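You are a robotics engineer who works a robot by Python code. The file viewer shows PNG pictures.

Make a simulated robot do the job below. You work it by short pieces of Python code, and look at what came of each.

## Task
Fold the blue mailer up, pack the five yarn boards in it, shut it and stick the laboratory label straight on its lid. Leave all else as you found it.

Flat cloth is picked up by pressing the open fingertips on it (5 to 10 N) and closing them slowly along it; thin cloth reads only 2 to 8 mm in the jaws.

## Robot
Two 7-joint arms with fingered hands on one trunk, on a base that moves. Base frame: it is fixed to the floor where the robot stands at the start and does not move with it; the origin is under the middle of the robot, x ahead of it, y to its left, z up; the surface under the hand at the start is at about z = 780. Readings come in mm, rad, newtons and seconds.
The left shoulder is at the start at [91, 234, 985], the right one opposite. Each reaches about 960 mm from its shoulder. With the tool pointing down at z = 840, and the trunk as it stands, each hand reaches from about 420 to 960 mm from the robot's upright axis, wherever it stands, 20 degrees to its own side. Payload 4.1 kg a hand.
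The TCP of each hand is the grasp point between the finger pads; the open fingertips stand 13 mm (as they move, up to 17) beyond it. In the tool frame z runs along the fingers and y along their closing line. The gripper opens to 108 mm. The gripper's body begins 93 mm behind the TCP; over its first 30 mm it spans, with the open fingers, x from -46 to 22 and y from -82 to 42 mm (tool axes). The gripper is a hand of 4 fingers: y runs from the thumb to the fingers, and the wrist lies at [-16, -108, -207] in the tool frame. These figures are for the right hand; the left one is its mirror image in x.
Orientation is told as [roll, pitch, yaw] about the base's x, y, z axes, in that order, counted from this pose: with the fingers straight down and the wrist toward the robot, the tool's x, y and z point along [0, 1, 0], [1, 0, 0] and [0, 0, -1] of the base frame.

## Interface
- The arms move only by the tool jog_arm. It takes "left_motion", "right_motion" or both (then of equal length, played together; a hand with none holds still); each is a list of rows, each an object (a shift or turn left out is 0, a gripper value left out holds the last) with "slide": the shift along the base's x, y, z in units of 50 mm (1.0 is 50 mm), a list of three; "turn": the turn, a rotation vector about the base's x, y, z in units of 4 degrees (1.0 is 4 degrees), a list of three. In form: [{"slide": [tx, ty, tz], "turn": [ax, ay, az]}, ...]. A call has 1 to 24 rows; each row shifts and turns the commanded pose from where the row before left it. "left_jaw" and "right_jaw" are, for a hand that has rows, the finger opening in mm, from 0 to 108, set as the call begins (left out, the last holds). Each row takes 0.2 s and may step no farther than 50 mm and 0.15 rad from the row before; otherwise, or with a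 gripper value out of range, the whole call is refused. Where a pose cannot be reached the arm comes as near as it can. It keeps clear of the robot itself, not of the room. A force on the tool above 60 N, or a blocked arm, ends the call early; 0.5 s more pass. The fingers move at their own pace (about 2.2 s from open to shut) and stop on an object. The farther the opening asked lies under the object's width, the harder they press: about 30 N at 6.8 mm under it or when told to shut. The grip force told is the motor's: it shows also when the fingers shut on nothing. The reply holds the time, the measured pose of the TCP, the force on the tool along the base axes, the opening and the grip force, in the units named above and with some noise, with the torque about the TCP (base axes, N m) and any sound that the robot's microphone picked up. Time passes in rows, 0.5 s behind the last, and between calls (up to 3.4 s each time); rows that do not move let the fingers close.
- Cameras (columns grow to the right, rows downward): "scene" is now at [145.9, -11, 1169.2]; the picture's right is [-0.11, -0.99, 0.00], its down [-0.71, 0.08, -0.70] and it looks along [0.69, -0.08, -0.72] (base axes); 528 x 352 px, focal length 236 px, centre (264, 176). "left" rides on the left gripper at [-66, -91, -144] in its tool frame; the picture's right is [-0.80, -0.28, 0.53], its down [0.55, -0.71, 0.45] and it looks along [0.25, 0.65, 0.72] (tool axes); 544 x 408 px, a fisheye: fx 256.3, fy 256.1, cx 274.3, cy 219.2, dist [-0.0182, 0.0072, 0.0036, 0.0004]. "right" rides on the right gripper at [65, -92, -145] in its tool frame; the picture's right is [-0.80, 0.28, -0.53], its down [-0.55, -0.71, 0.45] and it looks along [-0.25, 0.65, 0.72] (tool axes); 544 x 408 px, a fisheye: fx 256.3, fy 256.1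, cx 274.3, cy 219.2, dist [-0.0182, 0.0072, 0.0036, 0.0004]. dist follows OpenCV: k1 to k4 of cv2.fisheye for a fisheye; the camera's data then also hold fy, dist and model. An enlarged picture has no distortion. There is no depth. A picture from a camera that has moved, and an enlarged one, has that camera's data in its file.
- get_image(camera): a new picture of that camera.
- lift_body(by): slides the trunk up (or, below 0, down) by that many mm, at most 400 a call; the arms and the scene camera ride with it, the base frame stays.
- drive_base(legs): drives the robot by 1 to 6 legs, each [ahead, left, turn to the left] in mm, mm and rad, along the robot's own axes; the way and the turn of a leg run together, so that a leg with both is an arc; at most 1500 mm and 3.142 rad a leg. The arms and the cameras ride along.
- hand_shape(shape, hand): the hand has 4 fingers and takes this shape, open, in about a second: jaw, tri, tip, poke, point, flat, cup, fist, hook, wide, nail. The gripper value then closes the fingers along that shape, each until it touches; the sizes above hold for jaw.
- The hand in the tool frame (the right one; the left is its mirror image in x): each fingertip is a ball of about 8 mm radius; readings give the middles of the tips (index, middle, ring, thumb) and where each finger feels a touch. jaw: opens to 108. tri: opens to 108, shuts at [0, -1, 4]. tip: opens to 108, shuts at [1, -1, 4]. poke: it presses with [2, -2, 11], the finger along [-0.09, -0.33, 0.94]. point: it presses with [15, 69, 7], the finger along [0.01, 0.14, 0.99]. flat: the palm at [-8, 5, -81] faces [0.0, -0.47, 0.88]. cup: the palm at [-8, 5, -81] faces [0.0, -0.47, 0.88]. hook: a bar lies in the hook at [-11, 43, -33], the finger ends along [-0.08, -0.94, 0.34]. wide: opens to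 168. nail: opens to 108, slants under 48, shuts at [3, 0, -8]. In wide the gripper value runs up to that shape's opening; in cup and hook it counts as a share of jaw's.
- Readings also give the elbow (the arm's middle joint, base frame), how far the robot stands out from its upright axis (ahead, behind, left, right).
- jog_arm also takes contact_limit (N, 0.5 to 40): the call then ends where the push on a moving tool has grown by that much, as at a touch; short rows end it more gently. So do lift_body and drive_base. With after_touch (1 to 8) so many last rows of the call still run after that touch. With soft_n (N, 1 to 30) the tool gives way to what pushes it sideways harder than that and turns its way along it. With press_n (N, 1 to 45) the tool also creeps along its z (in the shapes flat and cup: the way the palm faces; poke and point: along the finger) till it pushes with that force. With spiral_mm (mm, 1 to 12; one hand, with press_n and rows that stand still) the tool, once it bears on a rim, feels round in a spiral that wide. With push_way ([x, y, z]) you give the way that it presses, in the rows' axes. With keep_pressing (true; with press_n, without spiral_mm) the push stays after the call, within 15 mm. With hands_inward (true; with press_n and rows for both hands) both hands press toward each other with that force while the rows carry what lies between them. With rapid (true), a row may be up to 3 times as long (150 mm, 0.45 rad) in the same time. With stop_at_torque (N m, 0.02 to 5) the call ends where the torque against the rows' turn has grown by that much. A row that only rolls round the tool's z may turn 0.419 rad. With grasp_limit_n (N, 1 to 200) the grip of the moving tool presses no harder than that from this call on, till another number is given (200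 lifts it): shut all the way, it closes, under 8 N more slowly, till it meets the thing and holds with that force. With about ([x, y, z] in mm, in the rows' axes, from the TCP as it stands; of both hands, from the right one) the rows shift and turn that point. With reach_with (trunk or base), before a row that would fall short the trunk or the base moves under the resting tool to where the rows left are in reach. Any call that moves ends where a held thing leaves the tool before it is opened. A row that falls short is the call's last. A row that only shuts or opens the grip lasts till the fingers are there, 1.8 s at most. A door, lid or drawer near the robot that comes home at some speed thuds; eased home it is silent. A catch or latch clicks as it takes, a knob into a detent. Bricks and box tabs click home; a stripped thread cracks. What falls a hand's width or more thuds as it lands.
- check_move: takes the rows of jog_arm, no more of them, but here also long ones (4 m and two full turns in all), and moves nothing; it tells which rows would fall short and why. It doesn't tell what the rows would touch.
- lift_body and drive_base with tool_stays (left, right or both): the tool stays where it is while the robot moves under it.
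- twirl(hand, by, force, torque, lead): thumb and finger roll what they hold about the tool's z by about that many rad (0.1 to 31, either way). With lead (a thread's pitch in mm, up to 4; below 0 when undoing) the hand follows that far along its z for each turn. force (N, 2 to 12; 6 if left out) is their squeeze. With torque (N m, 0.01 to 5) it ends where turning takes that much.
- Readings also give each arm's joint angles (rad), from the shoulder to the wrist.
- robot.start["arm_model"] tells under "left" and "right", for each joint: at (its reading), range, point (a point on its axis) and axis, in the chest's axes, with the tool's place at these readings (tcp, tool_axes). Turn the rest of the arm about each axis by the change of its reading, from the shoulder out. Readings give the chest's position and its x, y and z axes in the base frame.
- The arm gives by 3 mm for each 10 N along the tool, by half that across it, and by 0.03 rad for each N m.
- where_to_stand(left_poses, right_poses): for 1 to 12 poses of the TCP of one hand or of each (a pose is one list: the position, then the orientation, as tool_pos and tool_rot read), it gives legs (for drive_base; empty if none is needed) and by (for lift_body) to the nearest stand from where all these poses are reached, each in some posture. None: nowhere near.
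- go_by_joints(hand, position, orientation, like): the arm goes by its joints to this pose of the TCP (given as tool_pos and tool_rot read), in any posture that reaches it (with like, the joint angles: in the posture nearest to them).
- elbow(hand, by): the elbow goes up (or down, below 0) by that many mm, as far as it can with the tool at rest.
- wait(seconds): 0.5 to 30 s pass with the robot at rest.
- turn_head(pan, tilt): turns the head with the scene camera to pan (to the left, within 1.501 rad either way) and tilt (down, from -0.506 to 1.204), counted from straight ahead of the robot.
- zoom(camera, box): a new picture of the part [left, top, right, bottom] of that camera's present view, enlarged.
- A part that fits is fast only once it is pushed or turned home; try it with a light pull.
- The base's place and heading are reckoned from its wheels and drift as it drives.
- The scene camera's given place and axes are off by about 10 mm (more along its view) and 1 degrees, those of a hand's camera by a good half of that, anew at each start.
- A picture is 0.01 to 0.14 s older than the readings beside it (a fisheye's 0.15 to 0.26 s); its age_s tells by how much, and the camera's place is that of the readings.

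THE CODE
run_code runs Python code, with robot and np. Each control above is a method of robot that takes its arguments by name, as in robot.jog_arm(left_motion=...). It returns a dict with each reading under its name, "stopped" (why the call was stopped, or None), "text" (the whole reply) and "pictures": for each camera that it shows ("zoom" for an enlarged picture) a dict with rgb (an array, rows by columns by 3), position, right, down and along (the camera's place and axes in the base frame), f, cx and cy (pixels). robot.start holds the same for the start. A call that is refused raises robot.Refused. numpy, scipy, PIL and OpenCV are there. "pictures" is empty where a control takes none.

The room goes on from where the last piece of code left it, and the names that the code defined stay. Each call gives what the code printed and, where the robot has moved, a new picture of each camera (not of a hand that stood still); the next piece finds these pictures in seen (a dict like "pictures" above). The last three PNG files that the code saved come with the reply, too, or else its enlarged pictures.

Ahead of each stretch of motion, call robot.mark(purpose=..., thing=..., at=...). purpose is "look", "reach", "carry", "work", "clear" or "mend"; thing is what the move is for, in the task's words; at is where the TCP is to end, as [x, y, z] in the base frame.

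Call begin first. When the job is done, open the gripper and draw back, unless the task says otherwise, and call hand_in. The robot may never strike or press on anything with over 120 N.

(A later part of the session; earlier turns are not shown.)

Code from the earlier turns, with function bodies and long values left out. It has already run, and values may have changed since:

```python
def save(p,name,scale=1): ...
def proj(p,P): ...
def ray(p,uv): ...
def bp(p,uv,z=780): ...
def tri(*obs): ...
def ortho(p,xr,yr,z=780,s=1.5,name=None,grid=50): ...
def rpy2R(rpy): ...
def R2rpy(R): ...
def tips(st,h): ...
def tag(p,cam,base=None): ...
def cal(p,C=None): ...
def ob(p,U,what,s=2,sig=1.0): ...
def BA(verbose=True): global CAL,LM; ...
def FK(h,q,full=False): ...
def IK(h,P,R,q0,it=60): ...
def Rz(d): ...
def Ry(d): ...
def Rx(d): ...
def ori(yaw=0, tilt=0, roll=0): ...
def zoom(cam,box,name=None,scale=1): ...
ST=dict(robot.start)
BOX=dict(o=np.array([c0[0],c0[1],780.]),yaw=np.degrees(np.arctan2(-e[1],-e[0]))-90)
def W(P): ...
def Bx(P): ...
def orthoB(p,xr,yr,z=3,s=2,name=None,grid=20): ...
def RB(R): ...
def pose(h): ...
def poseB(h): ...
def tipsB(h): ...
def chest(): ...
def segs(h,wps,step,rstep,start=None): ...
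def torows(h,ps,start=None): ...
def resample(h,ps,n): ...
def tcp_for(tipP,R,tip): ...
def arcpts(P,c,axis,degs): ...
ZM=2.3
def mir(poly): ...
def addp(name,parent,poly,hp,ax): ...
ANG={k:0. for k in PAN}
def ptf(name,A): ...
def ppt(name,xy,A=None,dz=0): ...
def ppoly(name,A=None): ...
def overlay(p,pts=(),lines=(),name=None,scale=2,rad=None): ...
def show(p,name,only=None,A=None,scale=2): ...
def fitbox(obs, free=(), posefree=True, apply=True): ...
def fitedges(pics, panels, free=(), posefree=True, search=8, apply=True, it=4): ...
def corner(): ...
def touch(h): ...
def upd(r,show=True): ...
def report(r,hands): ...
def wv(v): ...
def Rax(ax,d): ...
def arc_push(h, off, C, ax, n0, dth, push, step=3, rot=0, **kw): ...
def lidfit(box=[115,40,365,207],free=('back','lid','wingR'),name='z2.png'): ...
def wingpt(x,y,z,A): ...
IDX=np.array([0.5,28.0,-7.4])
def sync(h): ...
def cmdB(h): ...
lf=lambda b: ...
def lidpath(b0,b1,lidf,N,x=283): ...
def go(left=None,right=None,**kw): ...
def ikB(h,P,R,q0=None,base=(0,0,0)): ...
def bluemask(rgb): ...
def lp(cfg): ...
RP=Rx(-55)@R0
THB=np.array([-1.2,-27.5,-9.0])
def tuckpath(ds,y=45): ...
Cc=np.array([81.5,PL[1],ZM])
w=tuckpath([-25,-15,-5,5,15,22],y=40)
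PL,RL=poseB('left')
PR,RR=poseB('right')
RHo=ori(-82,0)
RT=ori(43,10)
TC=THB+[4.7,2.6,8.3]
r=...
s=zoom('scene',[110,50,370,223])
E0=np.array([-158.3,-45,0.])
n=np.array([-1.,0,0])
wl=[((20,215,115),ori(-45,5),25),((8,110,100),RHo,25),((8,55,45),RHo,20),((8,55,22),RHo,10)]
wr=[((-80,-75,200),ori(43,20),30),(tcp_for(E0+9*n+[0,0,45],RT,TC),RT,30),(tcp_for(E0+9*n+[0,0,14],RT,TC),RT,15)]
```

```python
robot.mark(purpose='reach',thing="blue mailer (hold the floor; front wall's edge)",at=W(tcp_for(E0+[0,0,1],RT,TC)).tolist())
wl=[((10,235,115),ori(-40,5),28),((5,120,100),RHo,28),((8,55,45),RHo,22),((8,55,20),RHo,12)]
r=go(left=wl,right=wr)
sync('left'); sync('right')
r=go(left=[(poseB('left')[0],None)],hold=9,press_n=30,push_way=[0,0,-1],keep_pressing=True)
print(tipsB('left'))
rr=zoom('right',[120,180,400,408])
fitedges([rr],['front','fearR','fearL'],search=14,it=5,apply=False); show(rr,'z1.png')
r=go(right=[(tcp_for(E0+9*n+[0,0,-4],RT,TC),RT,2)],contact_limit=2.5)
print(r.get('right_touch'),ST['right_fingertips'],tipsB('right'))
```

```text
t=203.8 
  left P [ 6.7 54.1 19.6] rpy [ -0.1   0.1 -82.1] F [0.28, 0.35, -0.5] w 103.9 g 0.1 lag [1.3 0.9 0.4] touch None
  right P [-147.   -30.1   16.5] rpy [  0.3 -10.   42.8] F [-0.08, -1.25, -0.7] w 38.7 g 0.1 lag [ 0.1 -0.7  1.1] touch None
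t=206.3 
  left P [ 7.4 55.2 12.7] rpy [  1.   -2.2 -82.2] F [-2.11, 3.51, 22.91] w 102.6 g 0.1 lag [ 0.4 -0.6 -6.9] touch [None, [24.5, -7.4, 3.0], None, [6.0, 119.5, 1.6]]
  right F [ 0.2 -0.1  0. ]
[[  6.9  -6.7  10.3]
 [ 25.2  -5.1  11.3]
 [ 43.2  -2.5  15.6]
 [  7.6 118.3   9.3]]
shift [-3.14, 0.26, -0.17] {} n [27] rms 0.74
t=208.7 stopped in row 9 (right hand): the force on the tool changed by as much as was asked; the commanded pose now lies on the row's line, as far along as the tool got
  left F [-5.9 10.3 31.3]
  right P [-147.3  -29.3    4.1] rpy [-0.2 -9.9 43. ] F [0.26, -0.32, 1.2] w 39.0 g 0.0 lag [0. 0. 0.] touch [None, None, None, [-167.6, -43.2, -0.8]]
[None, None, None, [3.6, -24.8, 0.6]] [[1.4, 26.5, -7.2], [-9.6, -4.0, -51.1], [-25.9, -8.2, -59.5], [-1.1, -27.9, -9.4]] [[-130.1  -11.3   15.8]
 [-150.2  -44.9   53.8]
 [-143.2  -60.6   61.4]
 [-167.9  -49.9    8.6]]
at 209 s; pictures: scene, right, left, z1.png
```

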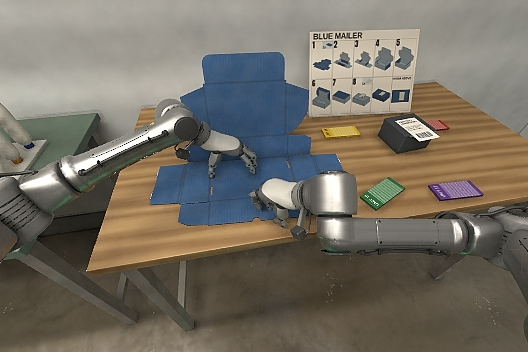

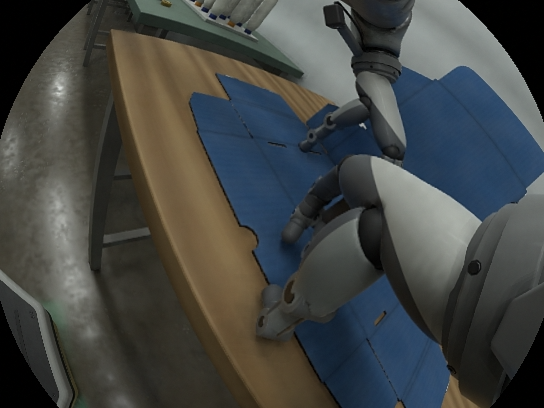

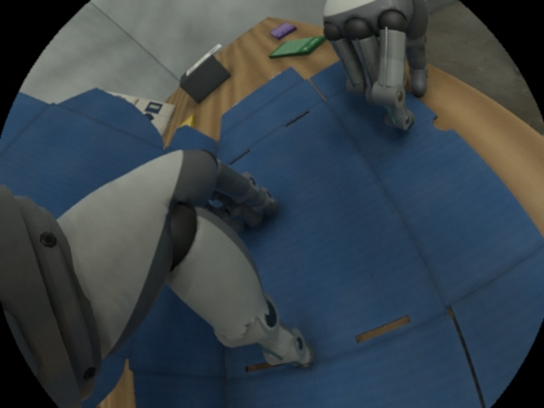

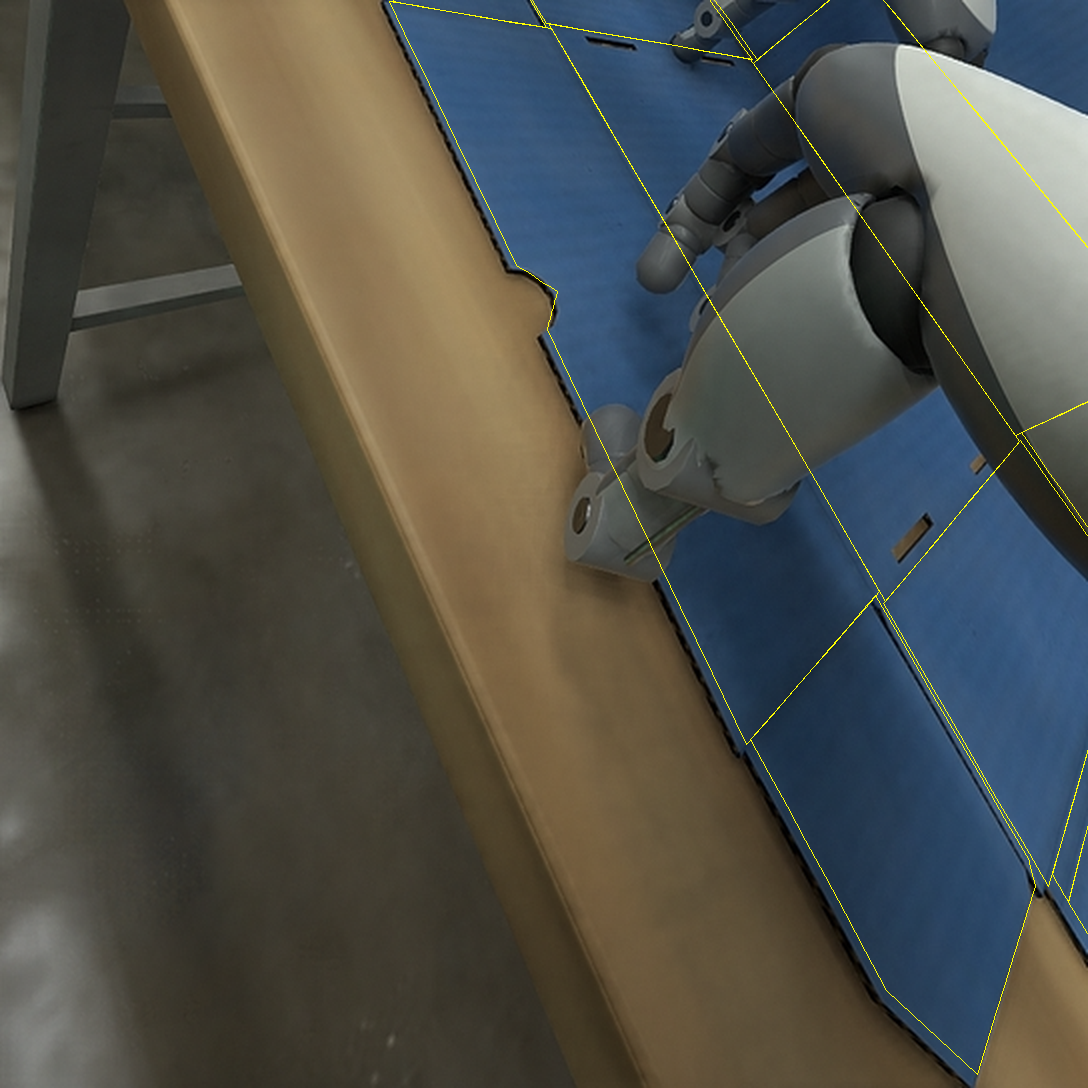

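```python
robot.mark(purpose='work',thing='blue mailer (fold the front wall up)',at=W((-20,-60,70)).tolist())
sync('right'); P,R=poseB('right'); TC=np.array([-5.6,-25.0,0.0])
RT=ori(43,10,5); c=P+R@TC; print(c)
P1=tcp_for(c,RT,TC)
r=go(right=[(P1,RT),(P1+[1,0,0],RT,1)],rstep=0.05,hold=3,press_n=4.5,push_way=[0,0,-1]); print(r.get('right_touch'))
P=cmdB('right')[0]
r=go(right=[(P+[3,0,0],RT,1)],hold=6,press_n=9,push_way=wv([1,0,0])); print(r.get('right_touch'),r['right_ft_force'])
a=zoom('right',[245,270,315,340],'z1.png',1); b=zoom('left',[385,65,455,135],'z2.png',1)
```

```text
[-161.5  -50.2   -0.2]
t=210.5 
  left F [-4.3  8.4 28.9]
  right P [-147.3  -29.2    3.9] rpy [  5.  -10.2  43.2] F [-0.82, -0.46, 4.54] w 39.2 g 0.1 lag [ 0.2  0.2 -1.4] touch [None, None, None, [-167.0, -48.4, -0.6]]
[None, None, None, [-0.4, -27.9, -0.5]]
t=212.8 
  left F [-2.2  7.4 28.4]
  right P [-144.   -29.8    4.4] rpy [ 5.1 -9.5 43. ] F [-8.15, 0.35, 5.91] w 39.9 g 0.0 lag [ 1.3  0.1 -1.8] touch [None, None, None, [-161.1, -49.6, -0.2]]
[None, None, None, [-2.9, -26.4, 0.0]] [-7.8, 2.6, 4.4]
at 213 s; pictures: scene, right, z1.png, z2.png
```

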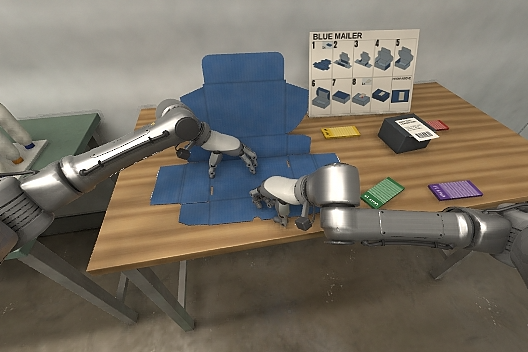

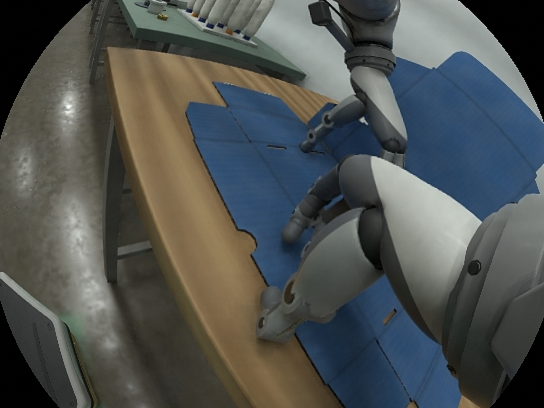

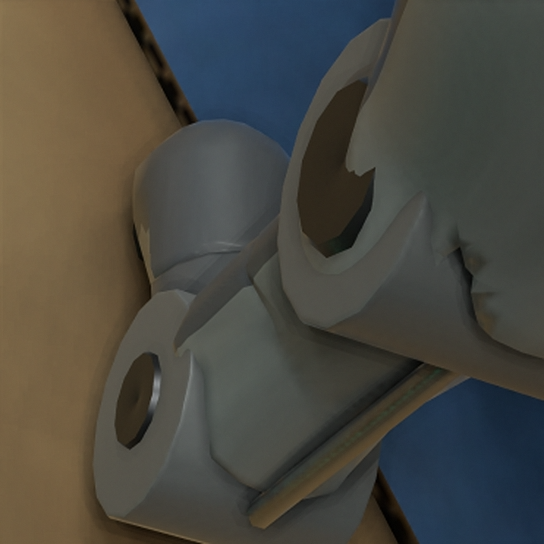

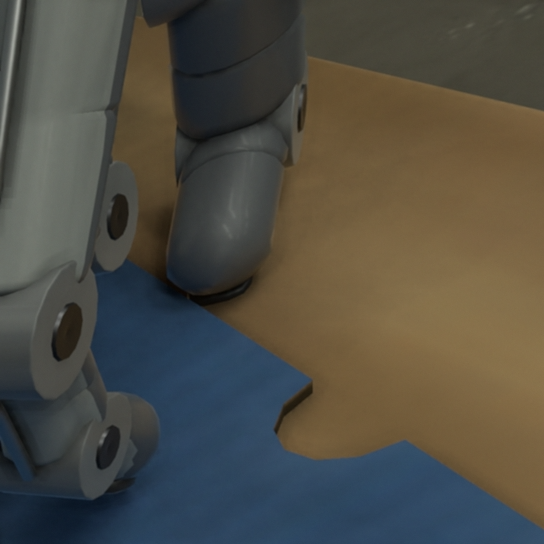

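```python
sync('right'); P,R=cmdB('right'); TC=np.array([-4.5,-25.5,0.0])
r=go(right=[(P+[0,0,4],R,1),(P+[0.6,0,11],R,1.5)],hold=1,press_n=9,push_way=wv([1,0,-0.05]))
CF=np.array([-81.5,0,ZM]); AF=[0,1,0]
b=zoom('left',[370,45,460,135],'z2.png',1)
```

```text
t=217.7 
  left F [ 0.2  6.5 29.7]
  right P [-144.1  -30.    12.6] rpy [ 5.4 -9.9 42.7] F [-6.79, -1.52, -1.4] w 37.7 g 0.0 lag [1.  0.2 0.3] touch [None, None, None, [-156.1, -48.8, 8.0]]
at 218 s; pictures: scene, right, z2.png
```

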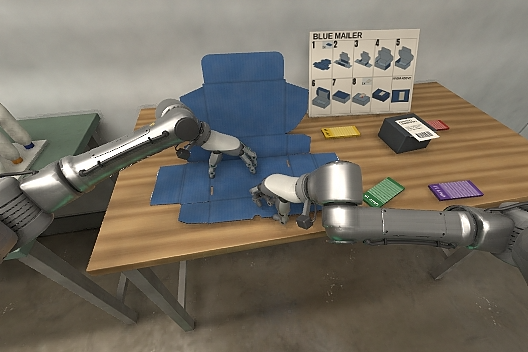

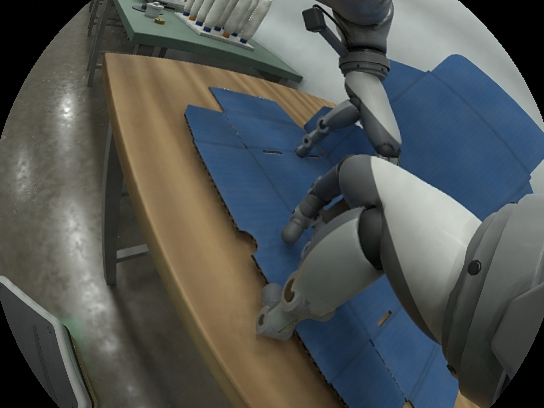

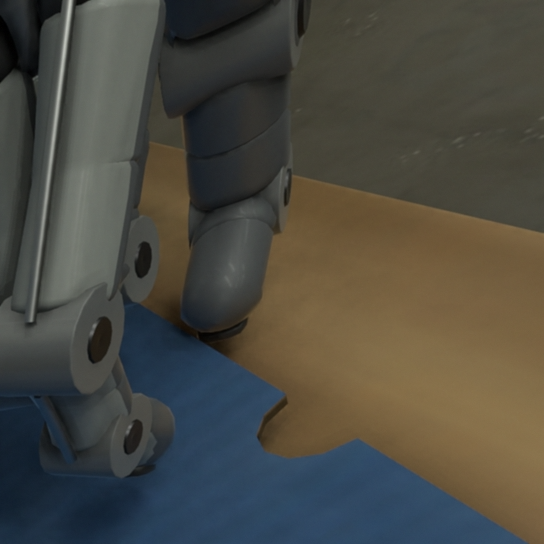

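```python
for k in range(3):
    fr=arc_push('right',TC,CF,AF,n,16,9,step=2.4,hold=1)
    if fr<3: break
b=zoom('left',[330,10,480,160],'z2.png',1)
```

```text
t=222.5 
  left F [-0.9  3.8 29.6]
  right P [-124.7  -30.7   32.8] rpy [  5.1 -10.1  42.7] F [-0.25, 0.77, -0.1] w 38.8 g 0.1 lag [0. 0. 0.] touch None
   angle 23.6 radius 63.9 (was 78.2) Fr 0.19 Ft -0.19
at 223 s; pictures: scene, right, z2.png
```

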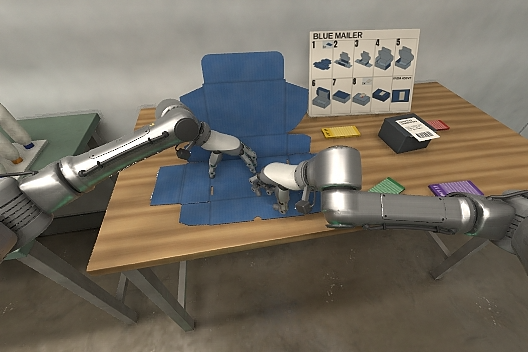

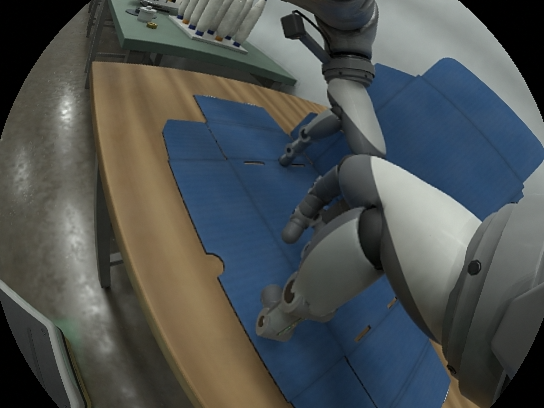

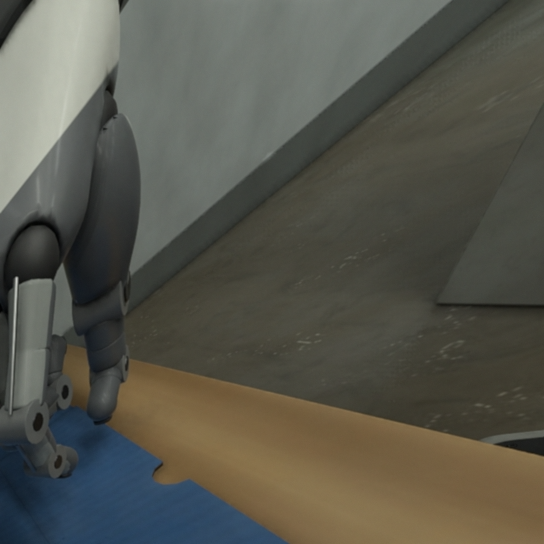

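```python
s=zoom('scene',[140,130,360,277]); rr=zoom('right',[120,100,420,400]); l=zoom('left',[330,60,544,330])
fitedges([s],['inL','inR','outL','outR'],search=8,it=5)
fitedges([s,rr,l],['front','fearL','fearR'],free=['front'],posefree=False,search=8,it=5); show(s,'z1.png')
a=zoom('right',[190,230,270,310],'z2.png',1)
q=None
for P,R in [((-130,-60,40),ori(90,0)),((-140,-70,5),ori(135,-10,4)),((-110,-80,60),ori(135,-10,4)),((-10,-90,60),ori(135,-10,4)),((-10,-90,60),ori(150,-10,4))]:
    q,sx=ikB('right',P,R,q); print(P,np.round(q,2).tolist(),sx)
```

```text
shift [1.72, -0.17, 0.64] {} n [32] rms 0.78
shift [-0.0, -0.0, 0.0] {'front': 0.0} n [37, 31, 24] rms 1.72
(-130, -60, 40) [1.14, 1.07, -1.22, 2.16, 1.61, -0.86, -0.33] err 0/0 margin 0.35(j4) elbow [-286. -462.  295.] wrist [-114. -168.  247.]
(-140, -70, 5) [1.24, 0.86, -1.28, 1.95, 1.87, -1.3, -1.08] err 0/0 margin 0.57(j4) elbow [-233. -393.  290.] wrist [-68. -99. 226.]
(-110, -80, 60) [1.33, 0.88, -1.24, 1.86, 1.99, -1.39, -1.14] err 0/0 margin 0.62(j6) elbow [-229. -391.  323.] wrist [ -38. -109.  281.]
(-10, -90, 60) [1.38, 0.73, -1.24, 1.41, 2.01, -1.53, -1.39] err 0/0 margin 0.48(j6) elbow [-202. -335.  321.] wrist [  62. -119.  281.]
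(-10, -90, 60) [1.43, 0.69, -1.31, 1.37, 2.05, -1.6, -1.64] err 0/0 margin 0.40(j6) elbow [-194. -316.  333.] wrist [ 67. -99. 281.]
at 226 s; pictures: z1.png, z2.png
```

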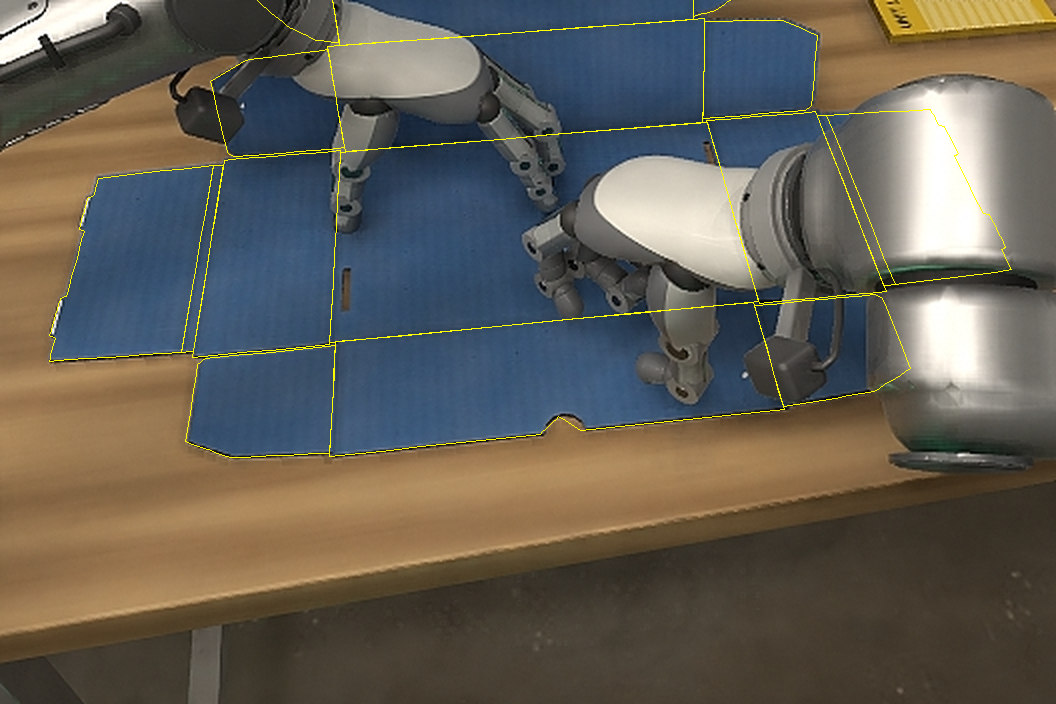

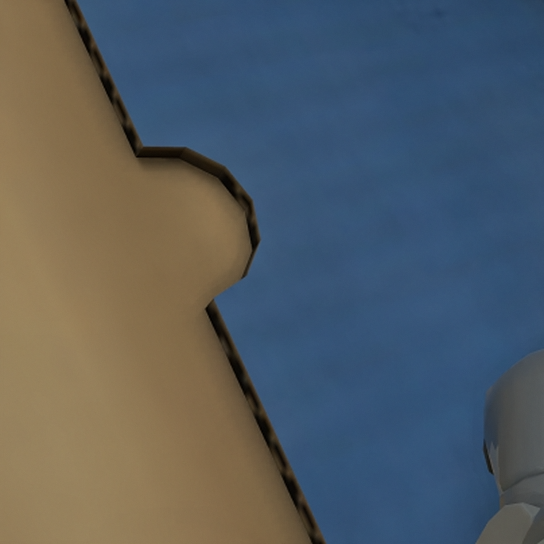

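```python
def rel_touch(h):
    t=ST.get(h+'_touch')
    if not t or t[0] is None or isinstance(t[0],str): return None
    R=poseB(h)[1]; return (R@(np.array(t[0])-np.array([0.7 if h=='right' else -0.7,28,-7.4]))).round(1)
def hook(h,E0,n,R,NC,via=(),down=4.5,push=8):
    r=go(**{h:list(via)+[(tcp_for(E0+8*n+[0,0,9],R,NC),R,18)]},quiet=True); sync(h)
    r=go(**{h:[(tcp_for(E0+7*n+[0,0,-4],R,NC),R,2)]},contact_limit=2.5); print(r.get(h+'_touch'),rel_touch(h))
    P=cmdB(h)[0]; d=(poseB(h)[0]+R@NC-E0)@n
    r=go(**{h:[(P,R),(P-(d+0.5)*n,R,2)]},hold=2,press_n=down,push_way=[0,0,-1]); print(r.get(h+'_touch'),rel_touch(h))
    P=cmdB(h)[0]
    r=go(**{h:[(P-2*n,R,1)]},hold=9,press_n=push,push_way=wv(-n)); print(r.get(h+'_touch'),rel_touch(h))
    return r
RI=ori(135,-10,3); NC=np.array([-4.2,25.5,0.8]); E0=np.array([-158.6,-62,0.])
robot.mark(purpose='mend',thing="blue mailer (hook the front wall's edge with the index nail)",at=W(tcp_for(E0,RI,NC)).tolist())
sync('right')
r=hook('right',E0,n,RI,NC,via=[((-135,-62,32),ori(90,0,3),20)])
a=zoom('right',[270,215,315,260],'z1.png',1)
```

```text
t=231.6 stopped in row 6 (right hand): the force on the tool changed by as much as was asked; the commanded pose now lies on the row's line, as far along as the tool got
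  left F [ 0.4  3.4 29.9]
  right P [-150.8  -82.9    4.7] rpy [  2.8  10.  135.2] F [0.6, -0.83, 0.7] w 40.0 g 0.1 lag [0. 0. 0.] touch [[-170.6, -68.1, 0.2], None, None, None]
[[3.5, 24.9, 0.4], None, None, None] [ 0.9 -5.3 -7. ]
t=233.2 
  left F [ 0.7  3.6 29.5]
  right P [-146.6  -83.8    4.7] rpy [  3.4  10.  134.8] F [-2.16, -0.39, 4.67] w 40.0 g 0.1 lag [ 0.4 -0.1 -1.4] touch [[-166.1, -68.9, -1.0], None, None, None]
[[3.2, 24.9, 1.6], None, None, None] [ 1.1 -5.4 -8.2]
t=235.8 
  left F [ 2.2  3.2 28.9]
  right P [-144.1  -83.9    5.2] rpy [  2.9   9.9 135.5] F [-7.99, -2.34, 6.54] w 40.6 g 0.0 lag [ 1.3  0.2 -2. ] touch [[-160.3, -65.3, 1.4], None, None, None]
[[-1.8, 24.9, -0.6], None, None, None] [ 4.5 -1.4 -6.3]
at 236 s; pictures: scene, right, z1.png
```

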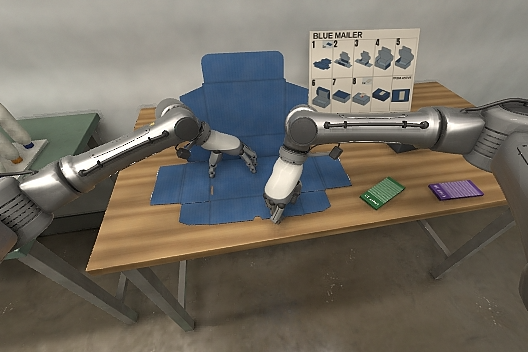

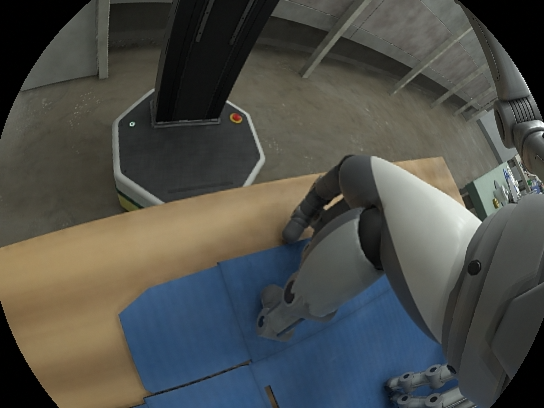

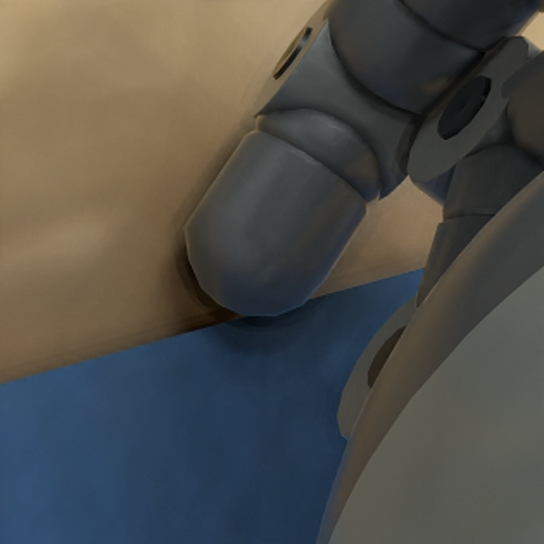

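```python
sync('right'); P,R=poseB('right'); NC=np.array([-5.2,25.2,0.3]); c=P+R@NC; print(c)
RI=ori(135,-10,14)
P1=tcp_for([-163.5,c[1],-0.6],RI,NC)
r=go(right=[(P+[-2,0,0],R),(P1,RI)],rstep=0.06,hold=5,press_n=4.5,push_way=[0,0,-1]); print(r.get('right_touch'),rel_touch('right'))
P=cmdB('right')[0]
r=go(right=[(P-3*n,RI,1)],hold=9,press_n=8,push_way=wv(-n)); print(r.get('right_touch'),rel_touch('right'))
a=zoom('right',[270,215,315,260],'z1.png',1); b=zoom('left',[365,45,455,135],'z2.png',1)
```

```text
[-158.1  -62.8    0.3]
t=240.3 
  left F [ 0.7  3.  29.7]
  right P [-147.1  -83.8    3.4] rpy [ 13.9  10.3 134.7] F [0.52, -0.71, 3.76] w 39.5 g 0.1 lag [-0.1 -0.  -1.1] touch [[-158.7, -65.8, 0.5], None, None, None]
[[-4.1, 21.1, -1.9], None, None, None] [ 8.  -3.3 -5.1]
t=243.1 
  left F [ 2.4  2.7 28.6]
  right P [-145.5  -83.8    5.5] rpy [ 14.    9.9 135. ] F [-8.21, -4.96, 11.26] w 39.8 g 0.0 lag [ 1.2  0.4 -3. ] touch [[-159.2, -62.7, -0.1], None, None, None]
[[-5.4, 25.1, 0.0], None, None, None] [ 6.  -0.2 -8. ]
at 244 s; pictures: scene, right, z1.png, z2.png
```

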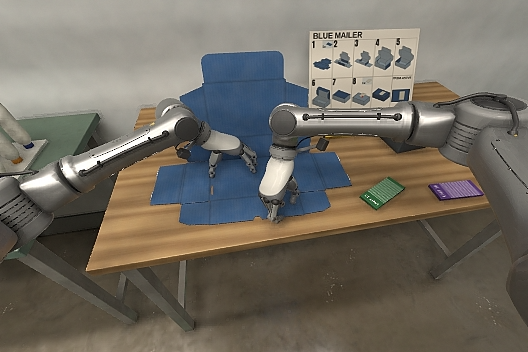

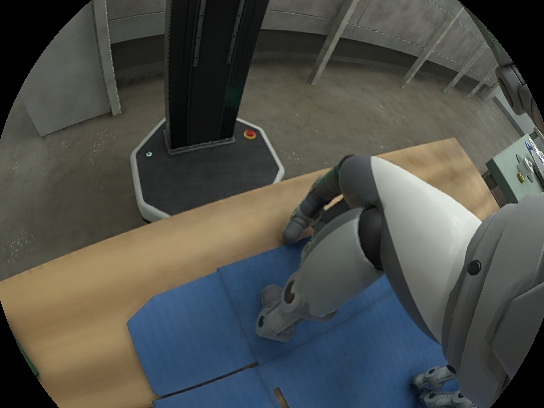

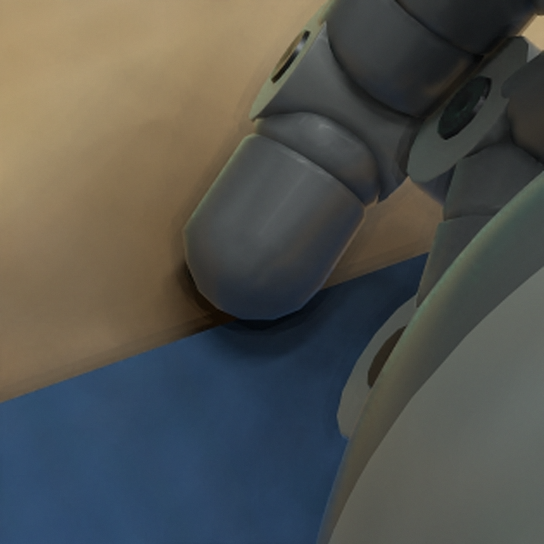

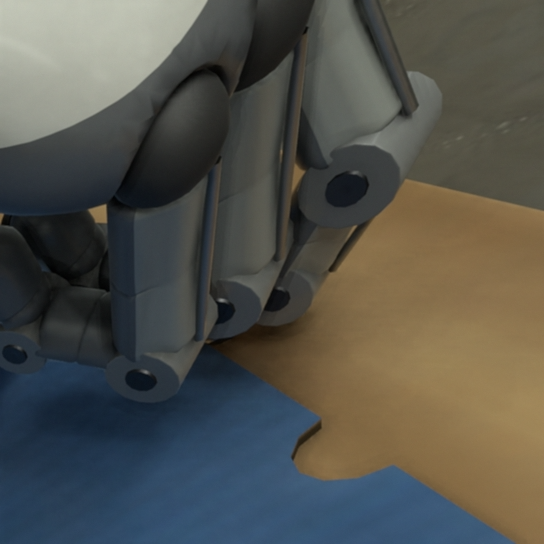

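```python
def avg_touch(h,k=0,N=6):
    T=[];Tp=[];F=[]
    for i in range(N):
        r=upd(robot.wait(seconds=0.5),False); t=r.get(h+'_touch')
        if t and t[k] is not None and not isinstance(t[k],str): T.append(t[k])
        Tp.append(r[h+'_fingertips'][k]); F.append(r[h+'_mean force'])
    P,R=poseB(h); c=np.mean(Tp,0)
    if T: print('touch tool',np.mean(T,0),'sd',np.std(T,0),'tip',c,'rel',R@(np.mean(T,0)-c),'abs',P+R@np.mean(T,0),'F',Rz(-BOX['yaw'])@np.mean(F,0))
    else: print('no touch')
avg_touch('right')
```

```text
touch tool [-5.  24.6 -0.2] sd [0.5 0.9 0.3] tip [ 1.4 28.  -7.6] rel [ 6.4 -0.3 -8. ] abs [-159.4  -63.3    0.3] F [-9.1 -3.5  9.3]
at 249 s; pictures: scene
```

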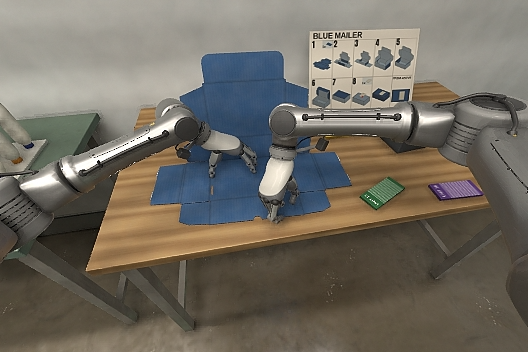

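```python
P=cmdB('right')[0]
r=go(right=[(P+[0.5,-0.4,1.0],RI),(P+[1,-0.7,1.6],RI)],hold=6,press_n=12,push_way=wv(-n))
avg_touch('right',N=4)
```

```text
t=252.6 
  left F [ 2.6  3.5 28.6]
  right P [-143.3  -83.8    6.8] rpy [ 14.3   9.9 135.3] F [-11.34, -4.47, 7.38] w 40.8 g 0.1 lag [ 1.7  0.4 -1.8] touch [[-158.3, -62.8, 1.3], None, None, None]
touch tool [-5.1 24.8 -0.1] sd [0.2 0.5 0.2] tip [ 0.9 28.6 -7.5] rel [ 6.5 -0.8 -7.8] abs [-156.8  -63.3    0.7] F [-12.8  -2.7   6.5]
at 255 s; pictures: scene
```

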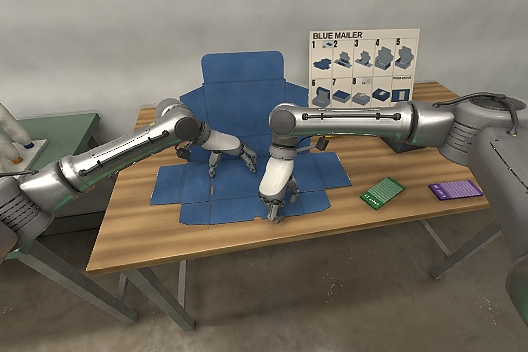

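```python
robot.mark(purpose='work',thing='blue mailer (fold the front wall up)',at=W((-20,-90,70)).tolist())
sync('right'); P,R=cmdB('right'); NC=np.array([-5.1,24.8,-0.1])
r=go(right=[(P+[0,-0.5,3],R,1),(P+[0.8,-0.5,13],R,1.5)],hold=2,press_n=13,push_way=wv([1,0,-0.06]))
avg_touch('right',N=3)
s=zoom('scene',[140,130,360,277]); rr=zoom('right',[100,180,340,408]); l=zoom('left',[330,60,544,330])
fitedges([s],['inL','inR','outL','outR'],search=8,it=5)
ANG['front']=7
fitedges([s,rr],['front','fearL','fearR'],free=['front'],posefree=False,search=8,it=5)
a=zoom('right',[270,215,315,260],'z1.png',1)
```

```text
t=258.0 
  left F [ 4.2  1.9 28.7]
  right P [-141.7  -84.7   15.2] rpy [ 14.5  10.1 135.2] F [-12.4, -0.97, -1.0] w 40.2 g 0.0 lag [1.9 0.2 0.4] touch [[-154.7, -66.2, 10.9], None, None, None]
touch tool [-4.1 24.4  0.3] sd [0.3 0.3 0.3] tip [ 1.  27.1 -7.3] rel [ 5.1 -0.8 -8.1] abs [-155.6  -65.4    9.7] F [-12.5  -2.2  -0.4]
shift [3.13, -2.41, 1.04] {} n [58] rms 1.20
shift [-0.0, -0.0, -0.0] {'front': 7.5} n [41, 19] rms 1.75
at 261 s; pictures: scene, right, z1.png
```

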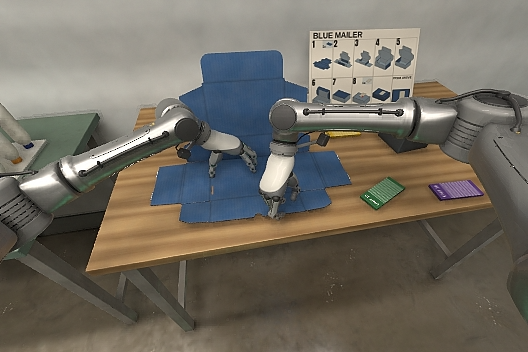

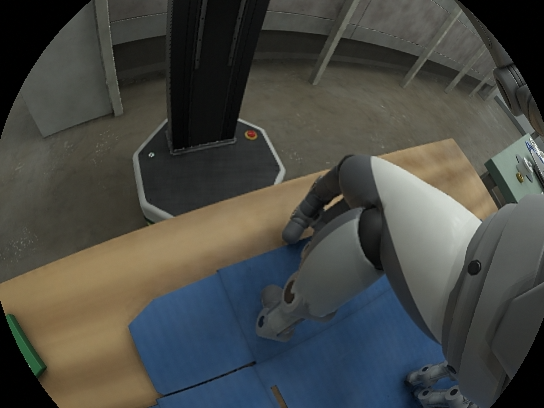

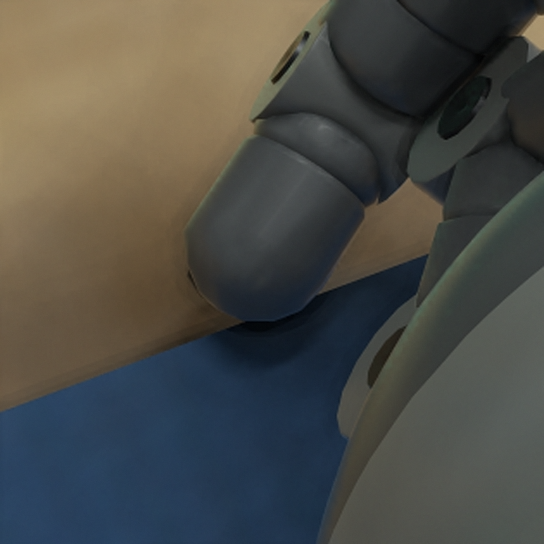

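```python
sync('left')
r=go(left=[(cmdB('left')[0],None)],hold=5,press_n=42,push_way=[0,0,-1],keep_pressing=True)
sync('right'); P,R=cmdB('right')
r=go(right=[(P+[0,-0.5,0],R)],hold=3,press_n=15.5,push_way=wv([1,0,-0.12]))
for k in range(3):
    fr=arc_push('right',NC,CF,AF,n,9,15.5,step=1.6,hold=1)
    if fr<5: break
a=zoom('right',[270,215,315,260],'z1.png',1)
```

```text
t=264.5 
  left P [ 8.3 54.6 11.2] rpy [  1.4  -2.3 -82.4] F [3.47, 2.45, 39.16] w 101.2 g 0.0 lag [ -0.3  -0.6 -11.7] touch [None, [22.5, -7.2, 3.0], None, [8.9, 121.6, 2.6]]
  right F [-10.1  -2.1  -0.9]
t=265.6 
  left F [ 2.4  4.  43. ]
  right P [-145.2  -80.7   15. ] rpy [ 14.5  10.1 134.3] F [-12.63, -3.61, -0.33] w 40.0 g 0.1 lag [1.9 0.6 0.4] touch [[-159.1, -60.1, 9.9], None, None, None]
t=267.9 
  left F [ 2.1  4.5 42.6]
  right P [-143.   -80.9   27.2] rpy [ 14.4  10.1 134.4] F [-15.39, -1.21, 1.0] w 40.9 g 0.0 lag [ 2.3  0.2 -0.1] touch [[-156.9, -60.3, 22.0], None, None, None]
   angle 14.5 radius 77.4 (was 77.4) Fr 15.15 Ft -2.88
t=270.3 
  left F [ 2.7  4.1 42.5]
  right P [-139.7  -80.6   39.5] rpy [ 14.4  10.  134.3] F [-16.38, -2.18, 2.2] w 40.2 g 0.0 lag [ 2.5  0.3 -0.4] touch [[-153.2, -60.6, 34.3], None, None, None]
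   angle 23.9 radius 78.3 (was 77.4) Fr 15.87 Ft -4.63
t=272.5 
  left F [ 2.7  5.2 43. ]
  right P [-132.   -81.6   49.3] rpy [ 14.3  10.  134.2] F [-12.97, -1.25, 3.3] w 40.2 g 0.0 lag [ 1.9  0.1 -0.8] touch [[-145.6, -62.6, 44.3], None, None, None]
   angle 33.1 radius 76.2 (was 78.3) Fr 12.67 Ft -4.31
at 273 s; pictures: scene, right, z1.png
```

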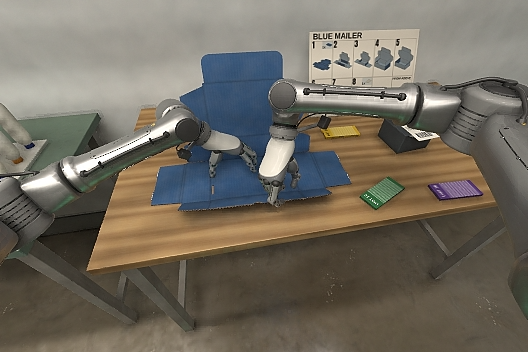

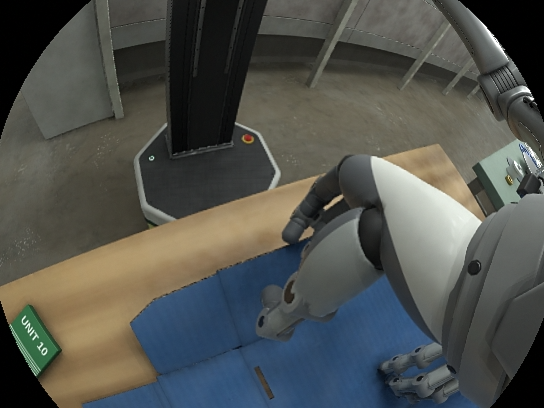

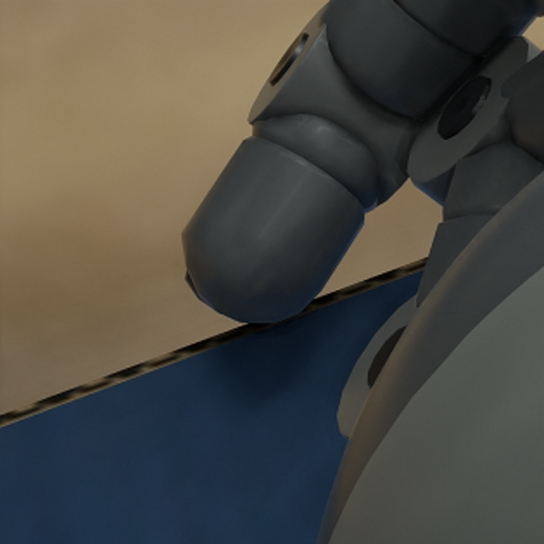

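```python
for k in range(2):
    fr=arc_push('right',NC,CF,AF,n,9,16.5,step=1.8,hold=1)
    if fr<5: break
sync('right'); P,R=poseB('right'); c=P+R@NC; w=[]
th=np.degrees(np.arctan2(c[2]-ZM,-(c[0]+81.5))); print(th)
RI2=ori(138,-14,5)
if fr>=5:
    for u in np.linspace(0,1,9)[1:]:
        t=np.radians(th+(26-th)*u); rad=76+max(0,u-0.5)*2*9
        w.append((np.array([-81.5-rad*np.cos(t),c[1],ZM+rad*np.sin(t)])-R@NC,R))
    r=go(right=w,hold=1)
s=zoom('scene',[140,130,360,277]); rr=zoom('right',[100,180,340,408])
fitedges([s],['inL','inR','outL','outR'],search=8,it=5)
ANG['front']=24
fitedges([s,rr],['front','fearL','fearR'],free=['front'],posefree=False,search=14,it=6); show(s,'z1.png'); show(rr,'z2.png',scale=1)
```

```text
t=276.4 
  left F [ 4.1  6.7 43.2]
  right P [-125.   -80.4   58.2] rpy [ 14.3  10.  134.3] F [-14.83, -2.49, 9.3] w 39.4 g 0.1 lag [ 2.2  0.1 -2.4] touch [[-138.7, -61.1, 53.2], None, None, None]
   angle 41.6 radius 76.0 (was 76.2) Fr 17.26 Ft -2.88
t=278.3 
  left F [ 2.6  5.5 43.3]
  right P [-114.6  -80.5   68.2] rpy [ 14.2  10.  134.1] F [-11.61, -1.86, 8.4] w 40.1 g 0.0 lag [ 1.7 -0.  -2.2] touch [[-127.3, -61.2, 64.6], None, None, None]
   angle 52.5 radius 76.2 (was 76.0) Fr 13.73 Ft -4.11
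52.521460649142064
t=280.2 
  left F [ 1.2  4.5 41.3]
  right P [-143.6  -80.9   45.2] rpy [ 14.2  10.3 133.9] F [-0.42, 0.47, 0.5] w 40.0 g 0.0 lag [-1.   0.4 -0.2] touch None
shift [0.2, 0.17, 0.03] {} n [53] rms 1.19
shift [-0.0, -0.0, 0.0] {'front': 24.2} n [38, 5] rms 0.83
at 280 s; pictures: scene, right, z1.png, z2.png
```

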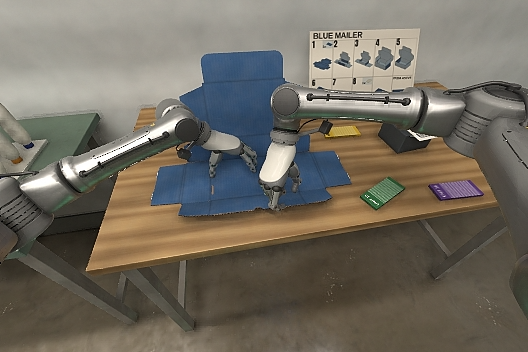

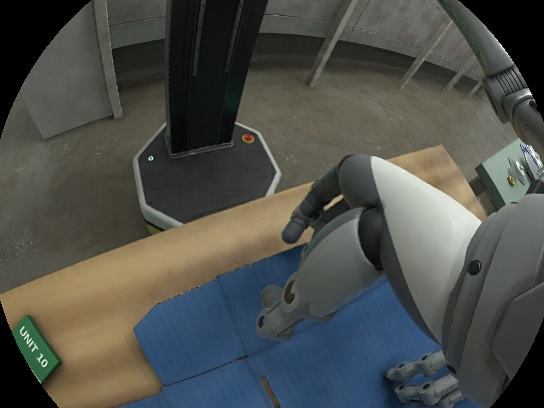

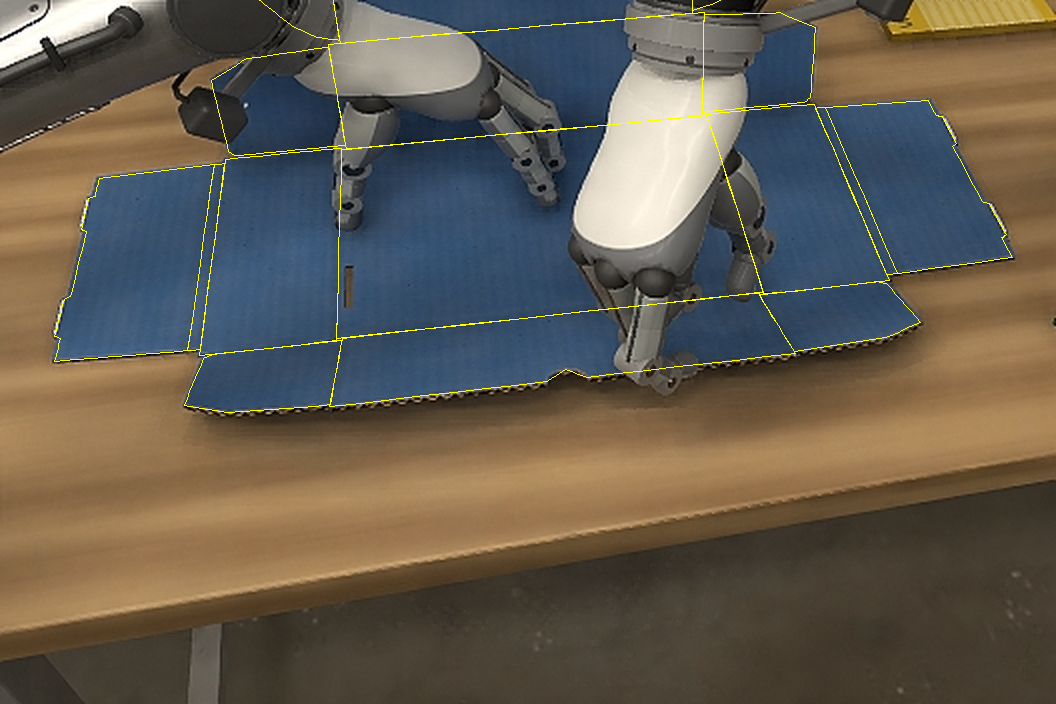

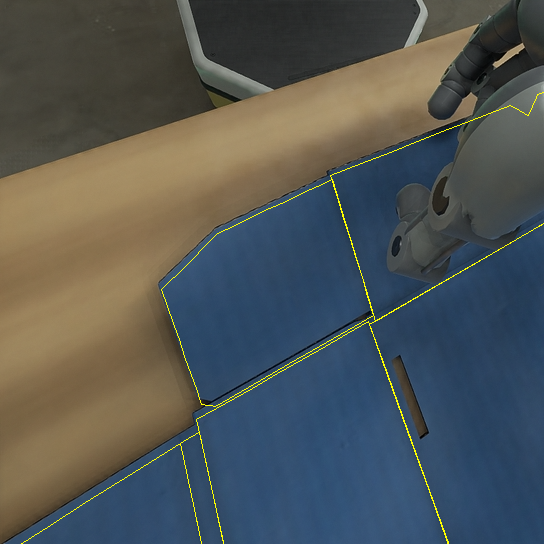

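```python
def fpt(x,y,dz,a):
    A=dict(ANG); A['front']=a; return ppt('front',(x,y),A,dz=dz)
RI=ori(150,-12,3); sync('right')
w=[(tcp_for(fpt(-172,-68,2,24),RI,IDX),RI,10),(tcp_for(fpt(-170,-72,-13,24),RI,IDX),RI,8),(tcp_for(fpt(-144,-74,-12,24),RI,IDX),RI,9)]
w+=[(tcp_for(fpt(-143,-74,-9.5,a),RI,IDX),RI,12) for a in np.arange(32,129,8)]
robot.mark(purpose='work',thing='blue mailer (fold the front wall over to set its crease)',at=W(w[-1][0]).tolist())
go(right=w,check=True)
r=go(right=w,hold=1)
r=go(right=[(tcp_for(fpt(-143,-74,-9.5,a),RI,IDX),RI,2) for a in (132,136,140,144)],contact_limit=5)
ANG['front']=135
s=zoom('scene',[140,130,360,277]); show(s,'z1.png'); l=zoom('left',[280,60,544,330]); show(l,'z2.png',only=['front','fearL','fearR','base'])
```

```text
21 rows: every row is in reach
right fingertips at the last pose, as now bent (base frame): [[521.0, 162.0, 835.0], [545.0, 153.0, 883.0], [560.0, 161.0, 892.0], [555.0, 119.0, 848.0]]
t=285.4 
  left F [ 0.7  4.2 43. ]
  right P [-25.2 -88.5  55.1] rpy [  3.  12. 150.] F [-0.32, -0.03, 1.7] w 38.5 g 0.0 lag [-0.8  0.2  0.1] touch [[-40.6, -74.4, 51.8], None, None, None]
t=287.6 stopped in row 9 (right hand): the force on the tool changed by as much as was asked; the commanded pose now lies on the row's line, as far along as the tool got
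  left F [ 0.3  3.7 42.3]
  right P [-20.1 -88.7  49.7] rpy [  3.2  11.7 150.3] F [-5.02, 0.77, 3.2] w 40.6 g 0.0 lag [ 0.8 -0.2 -1.1] touch [[-38.7, -71.4, 44.4], None, None, None]
at 288 s; pictures: scene, right, z1.png, z2.png
```

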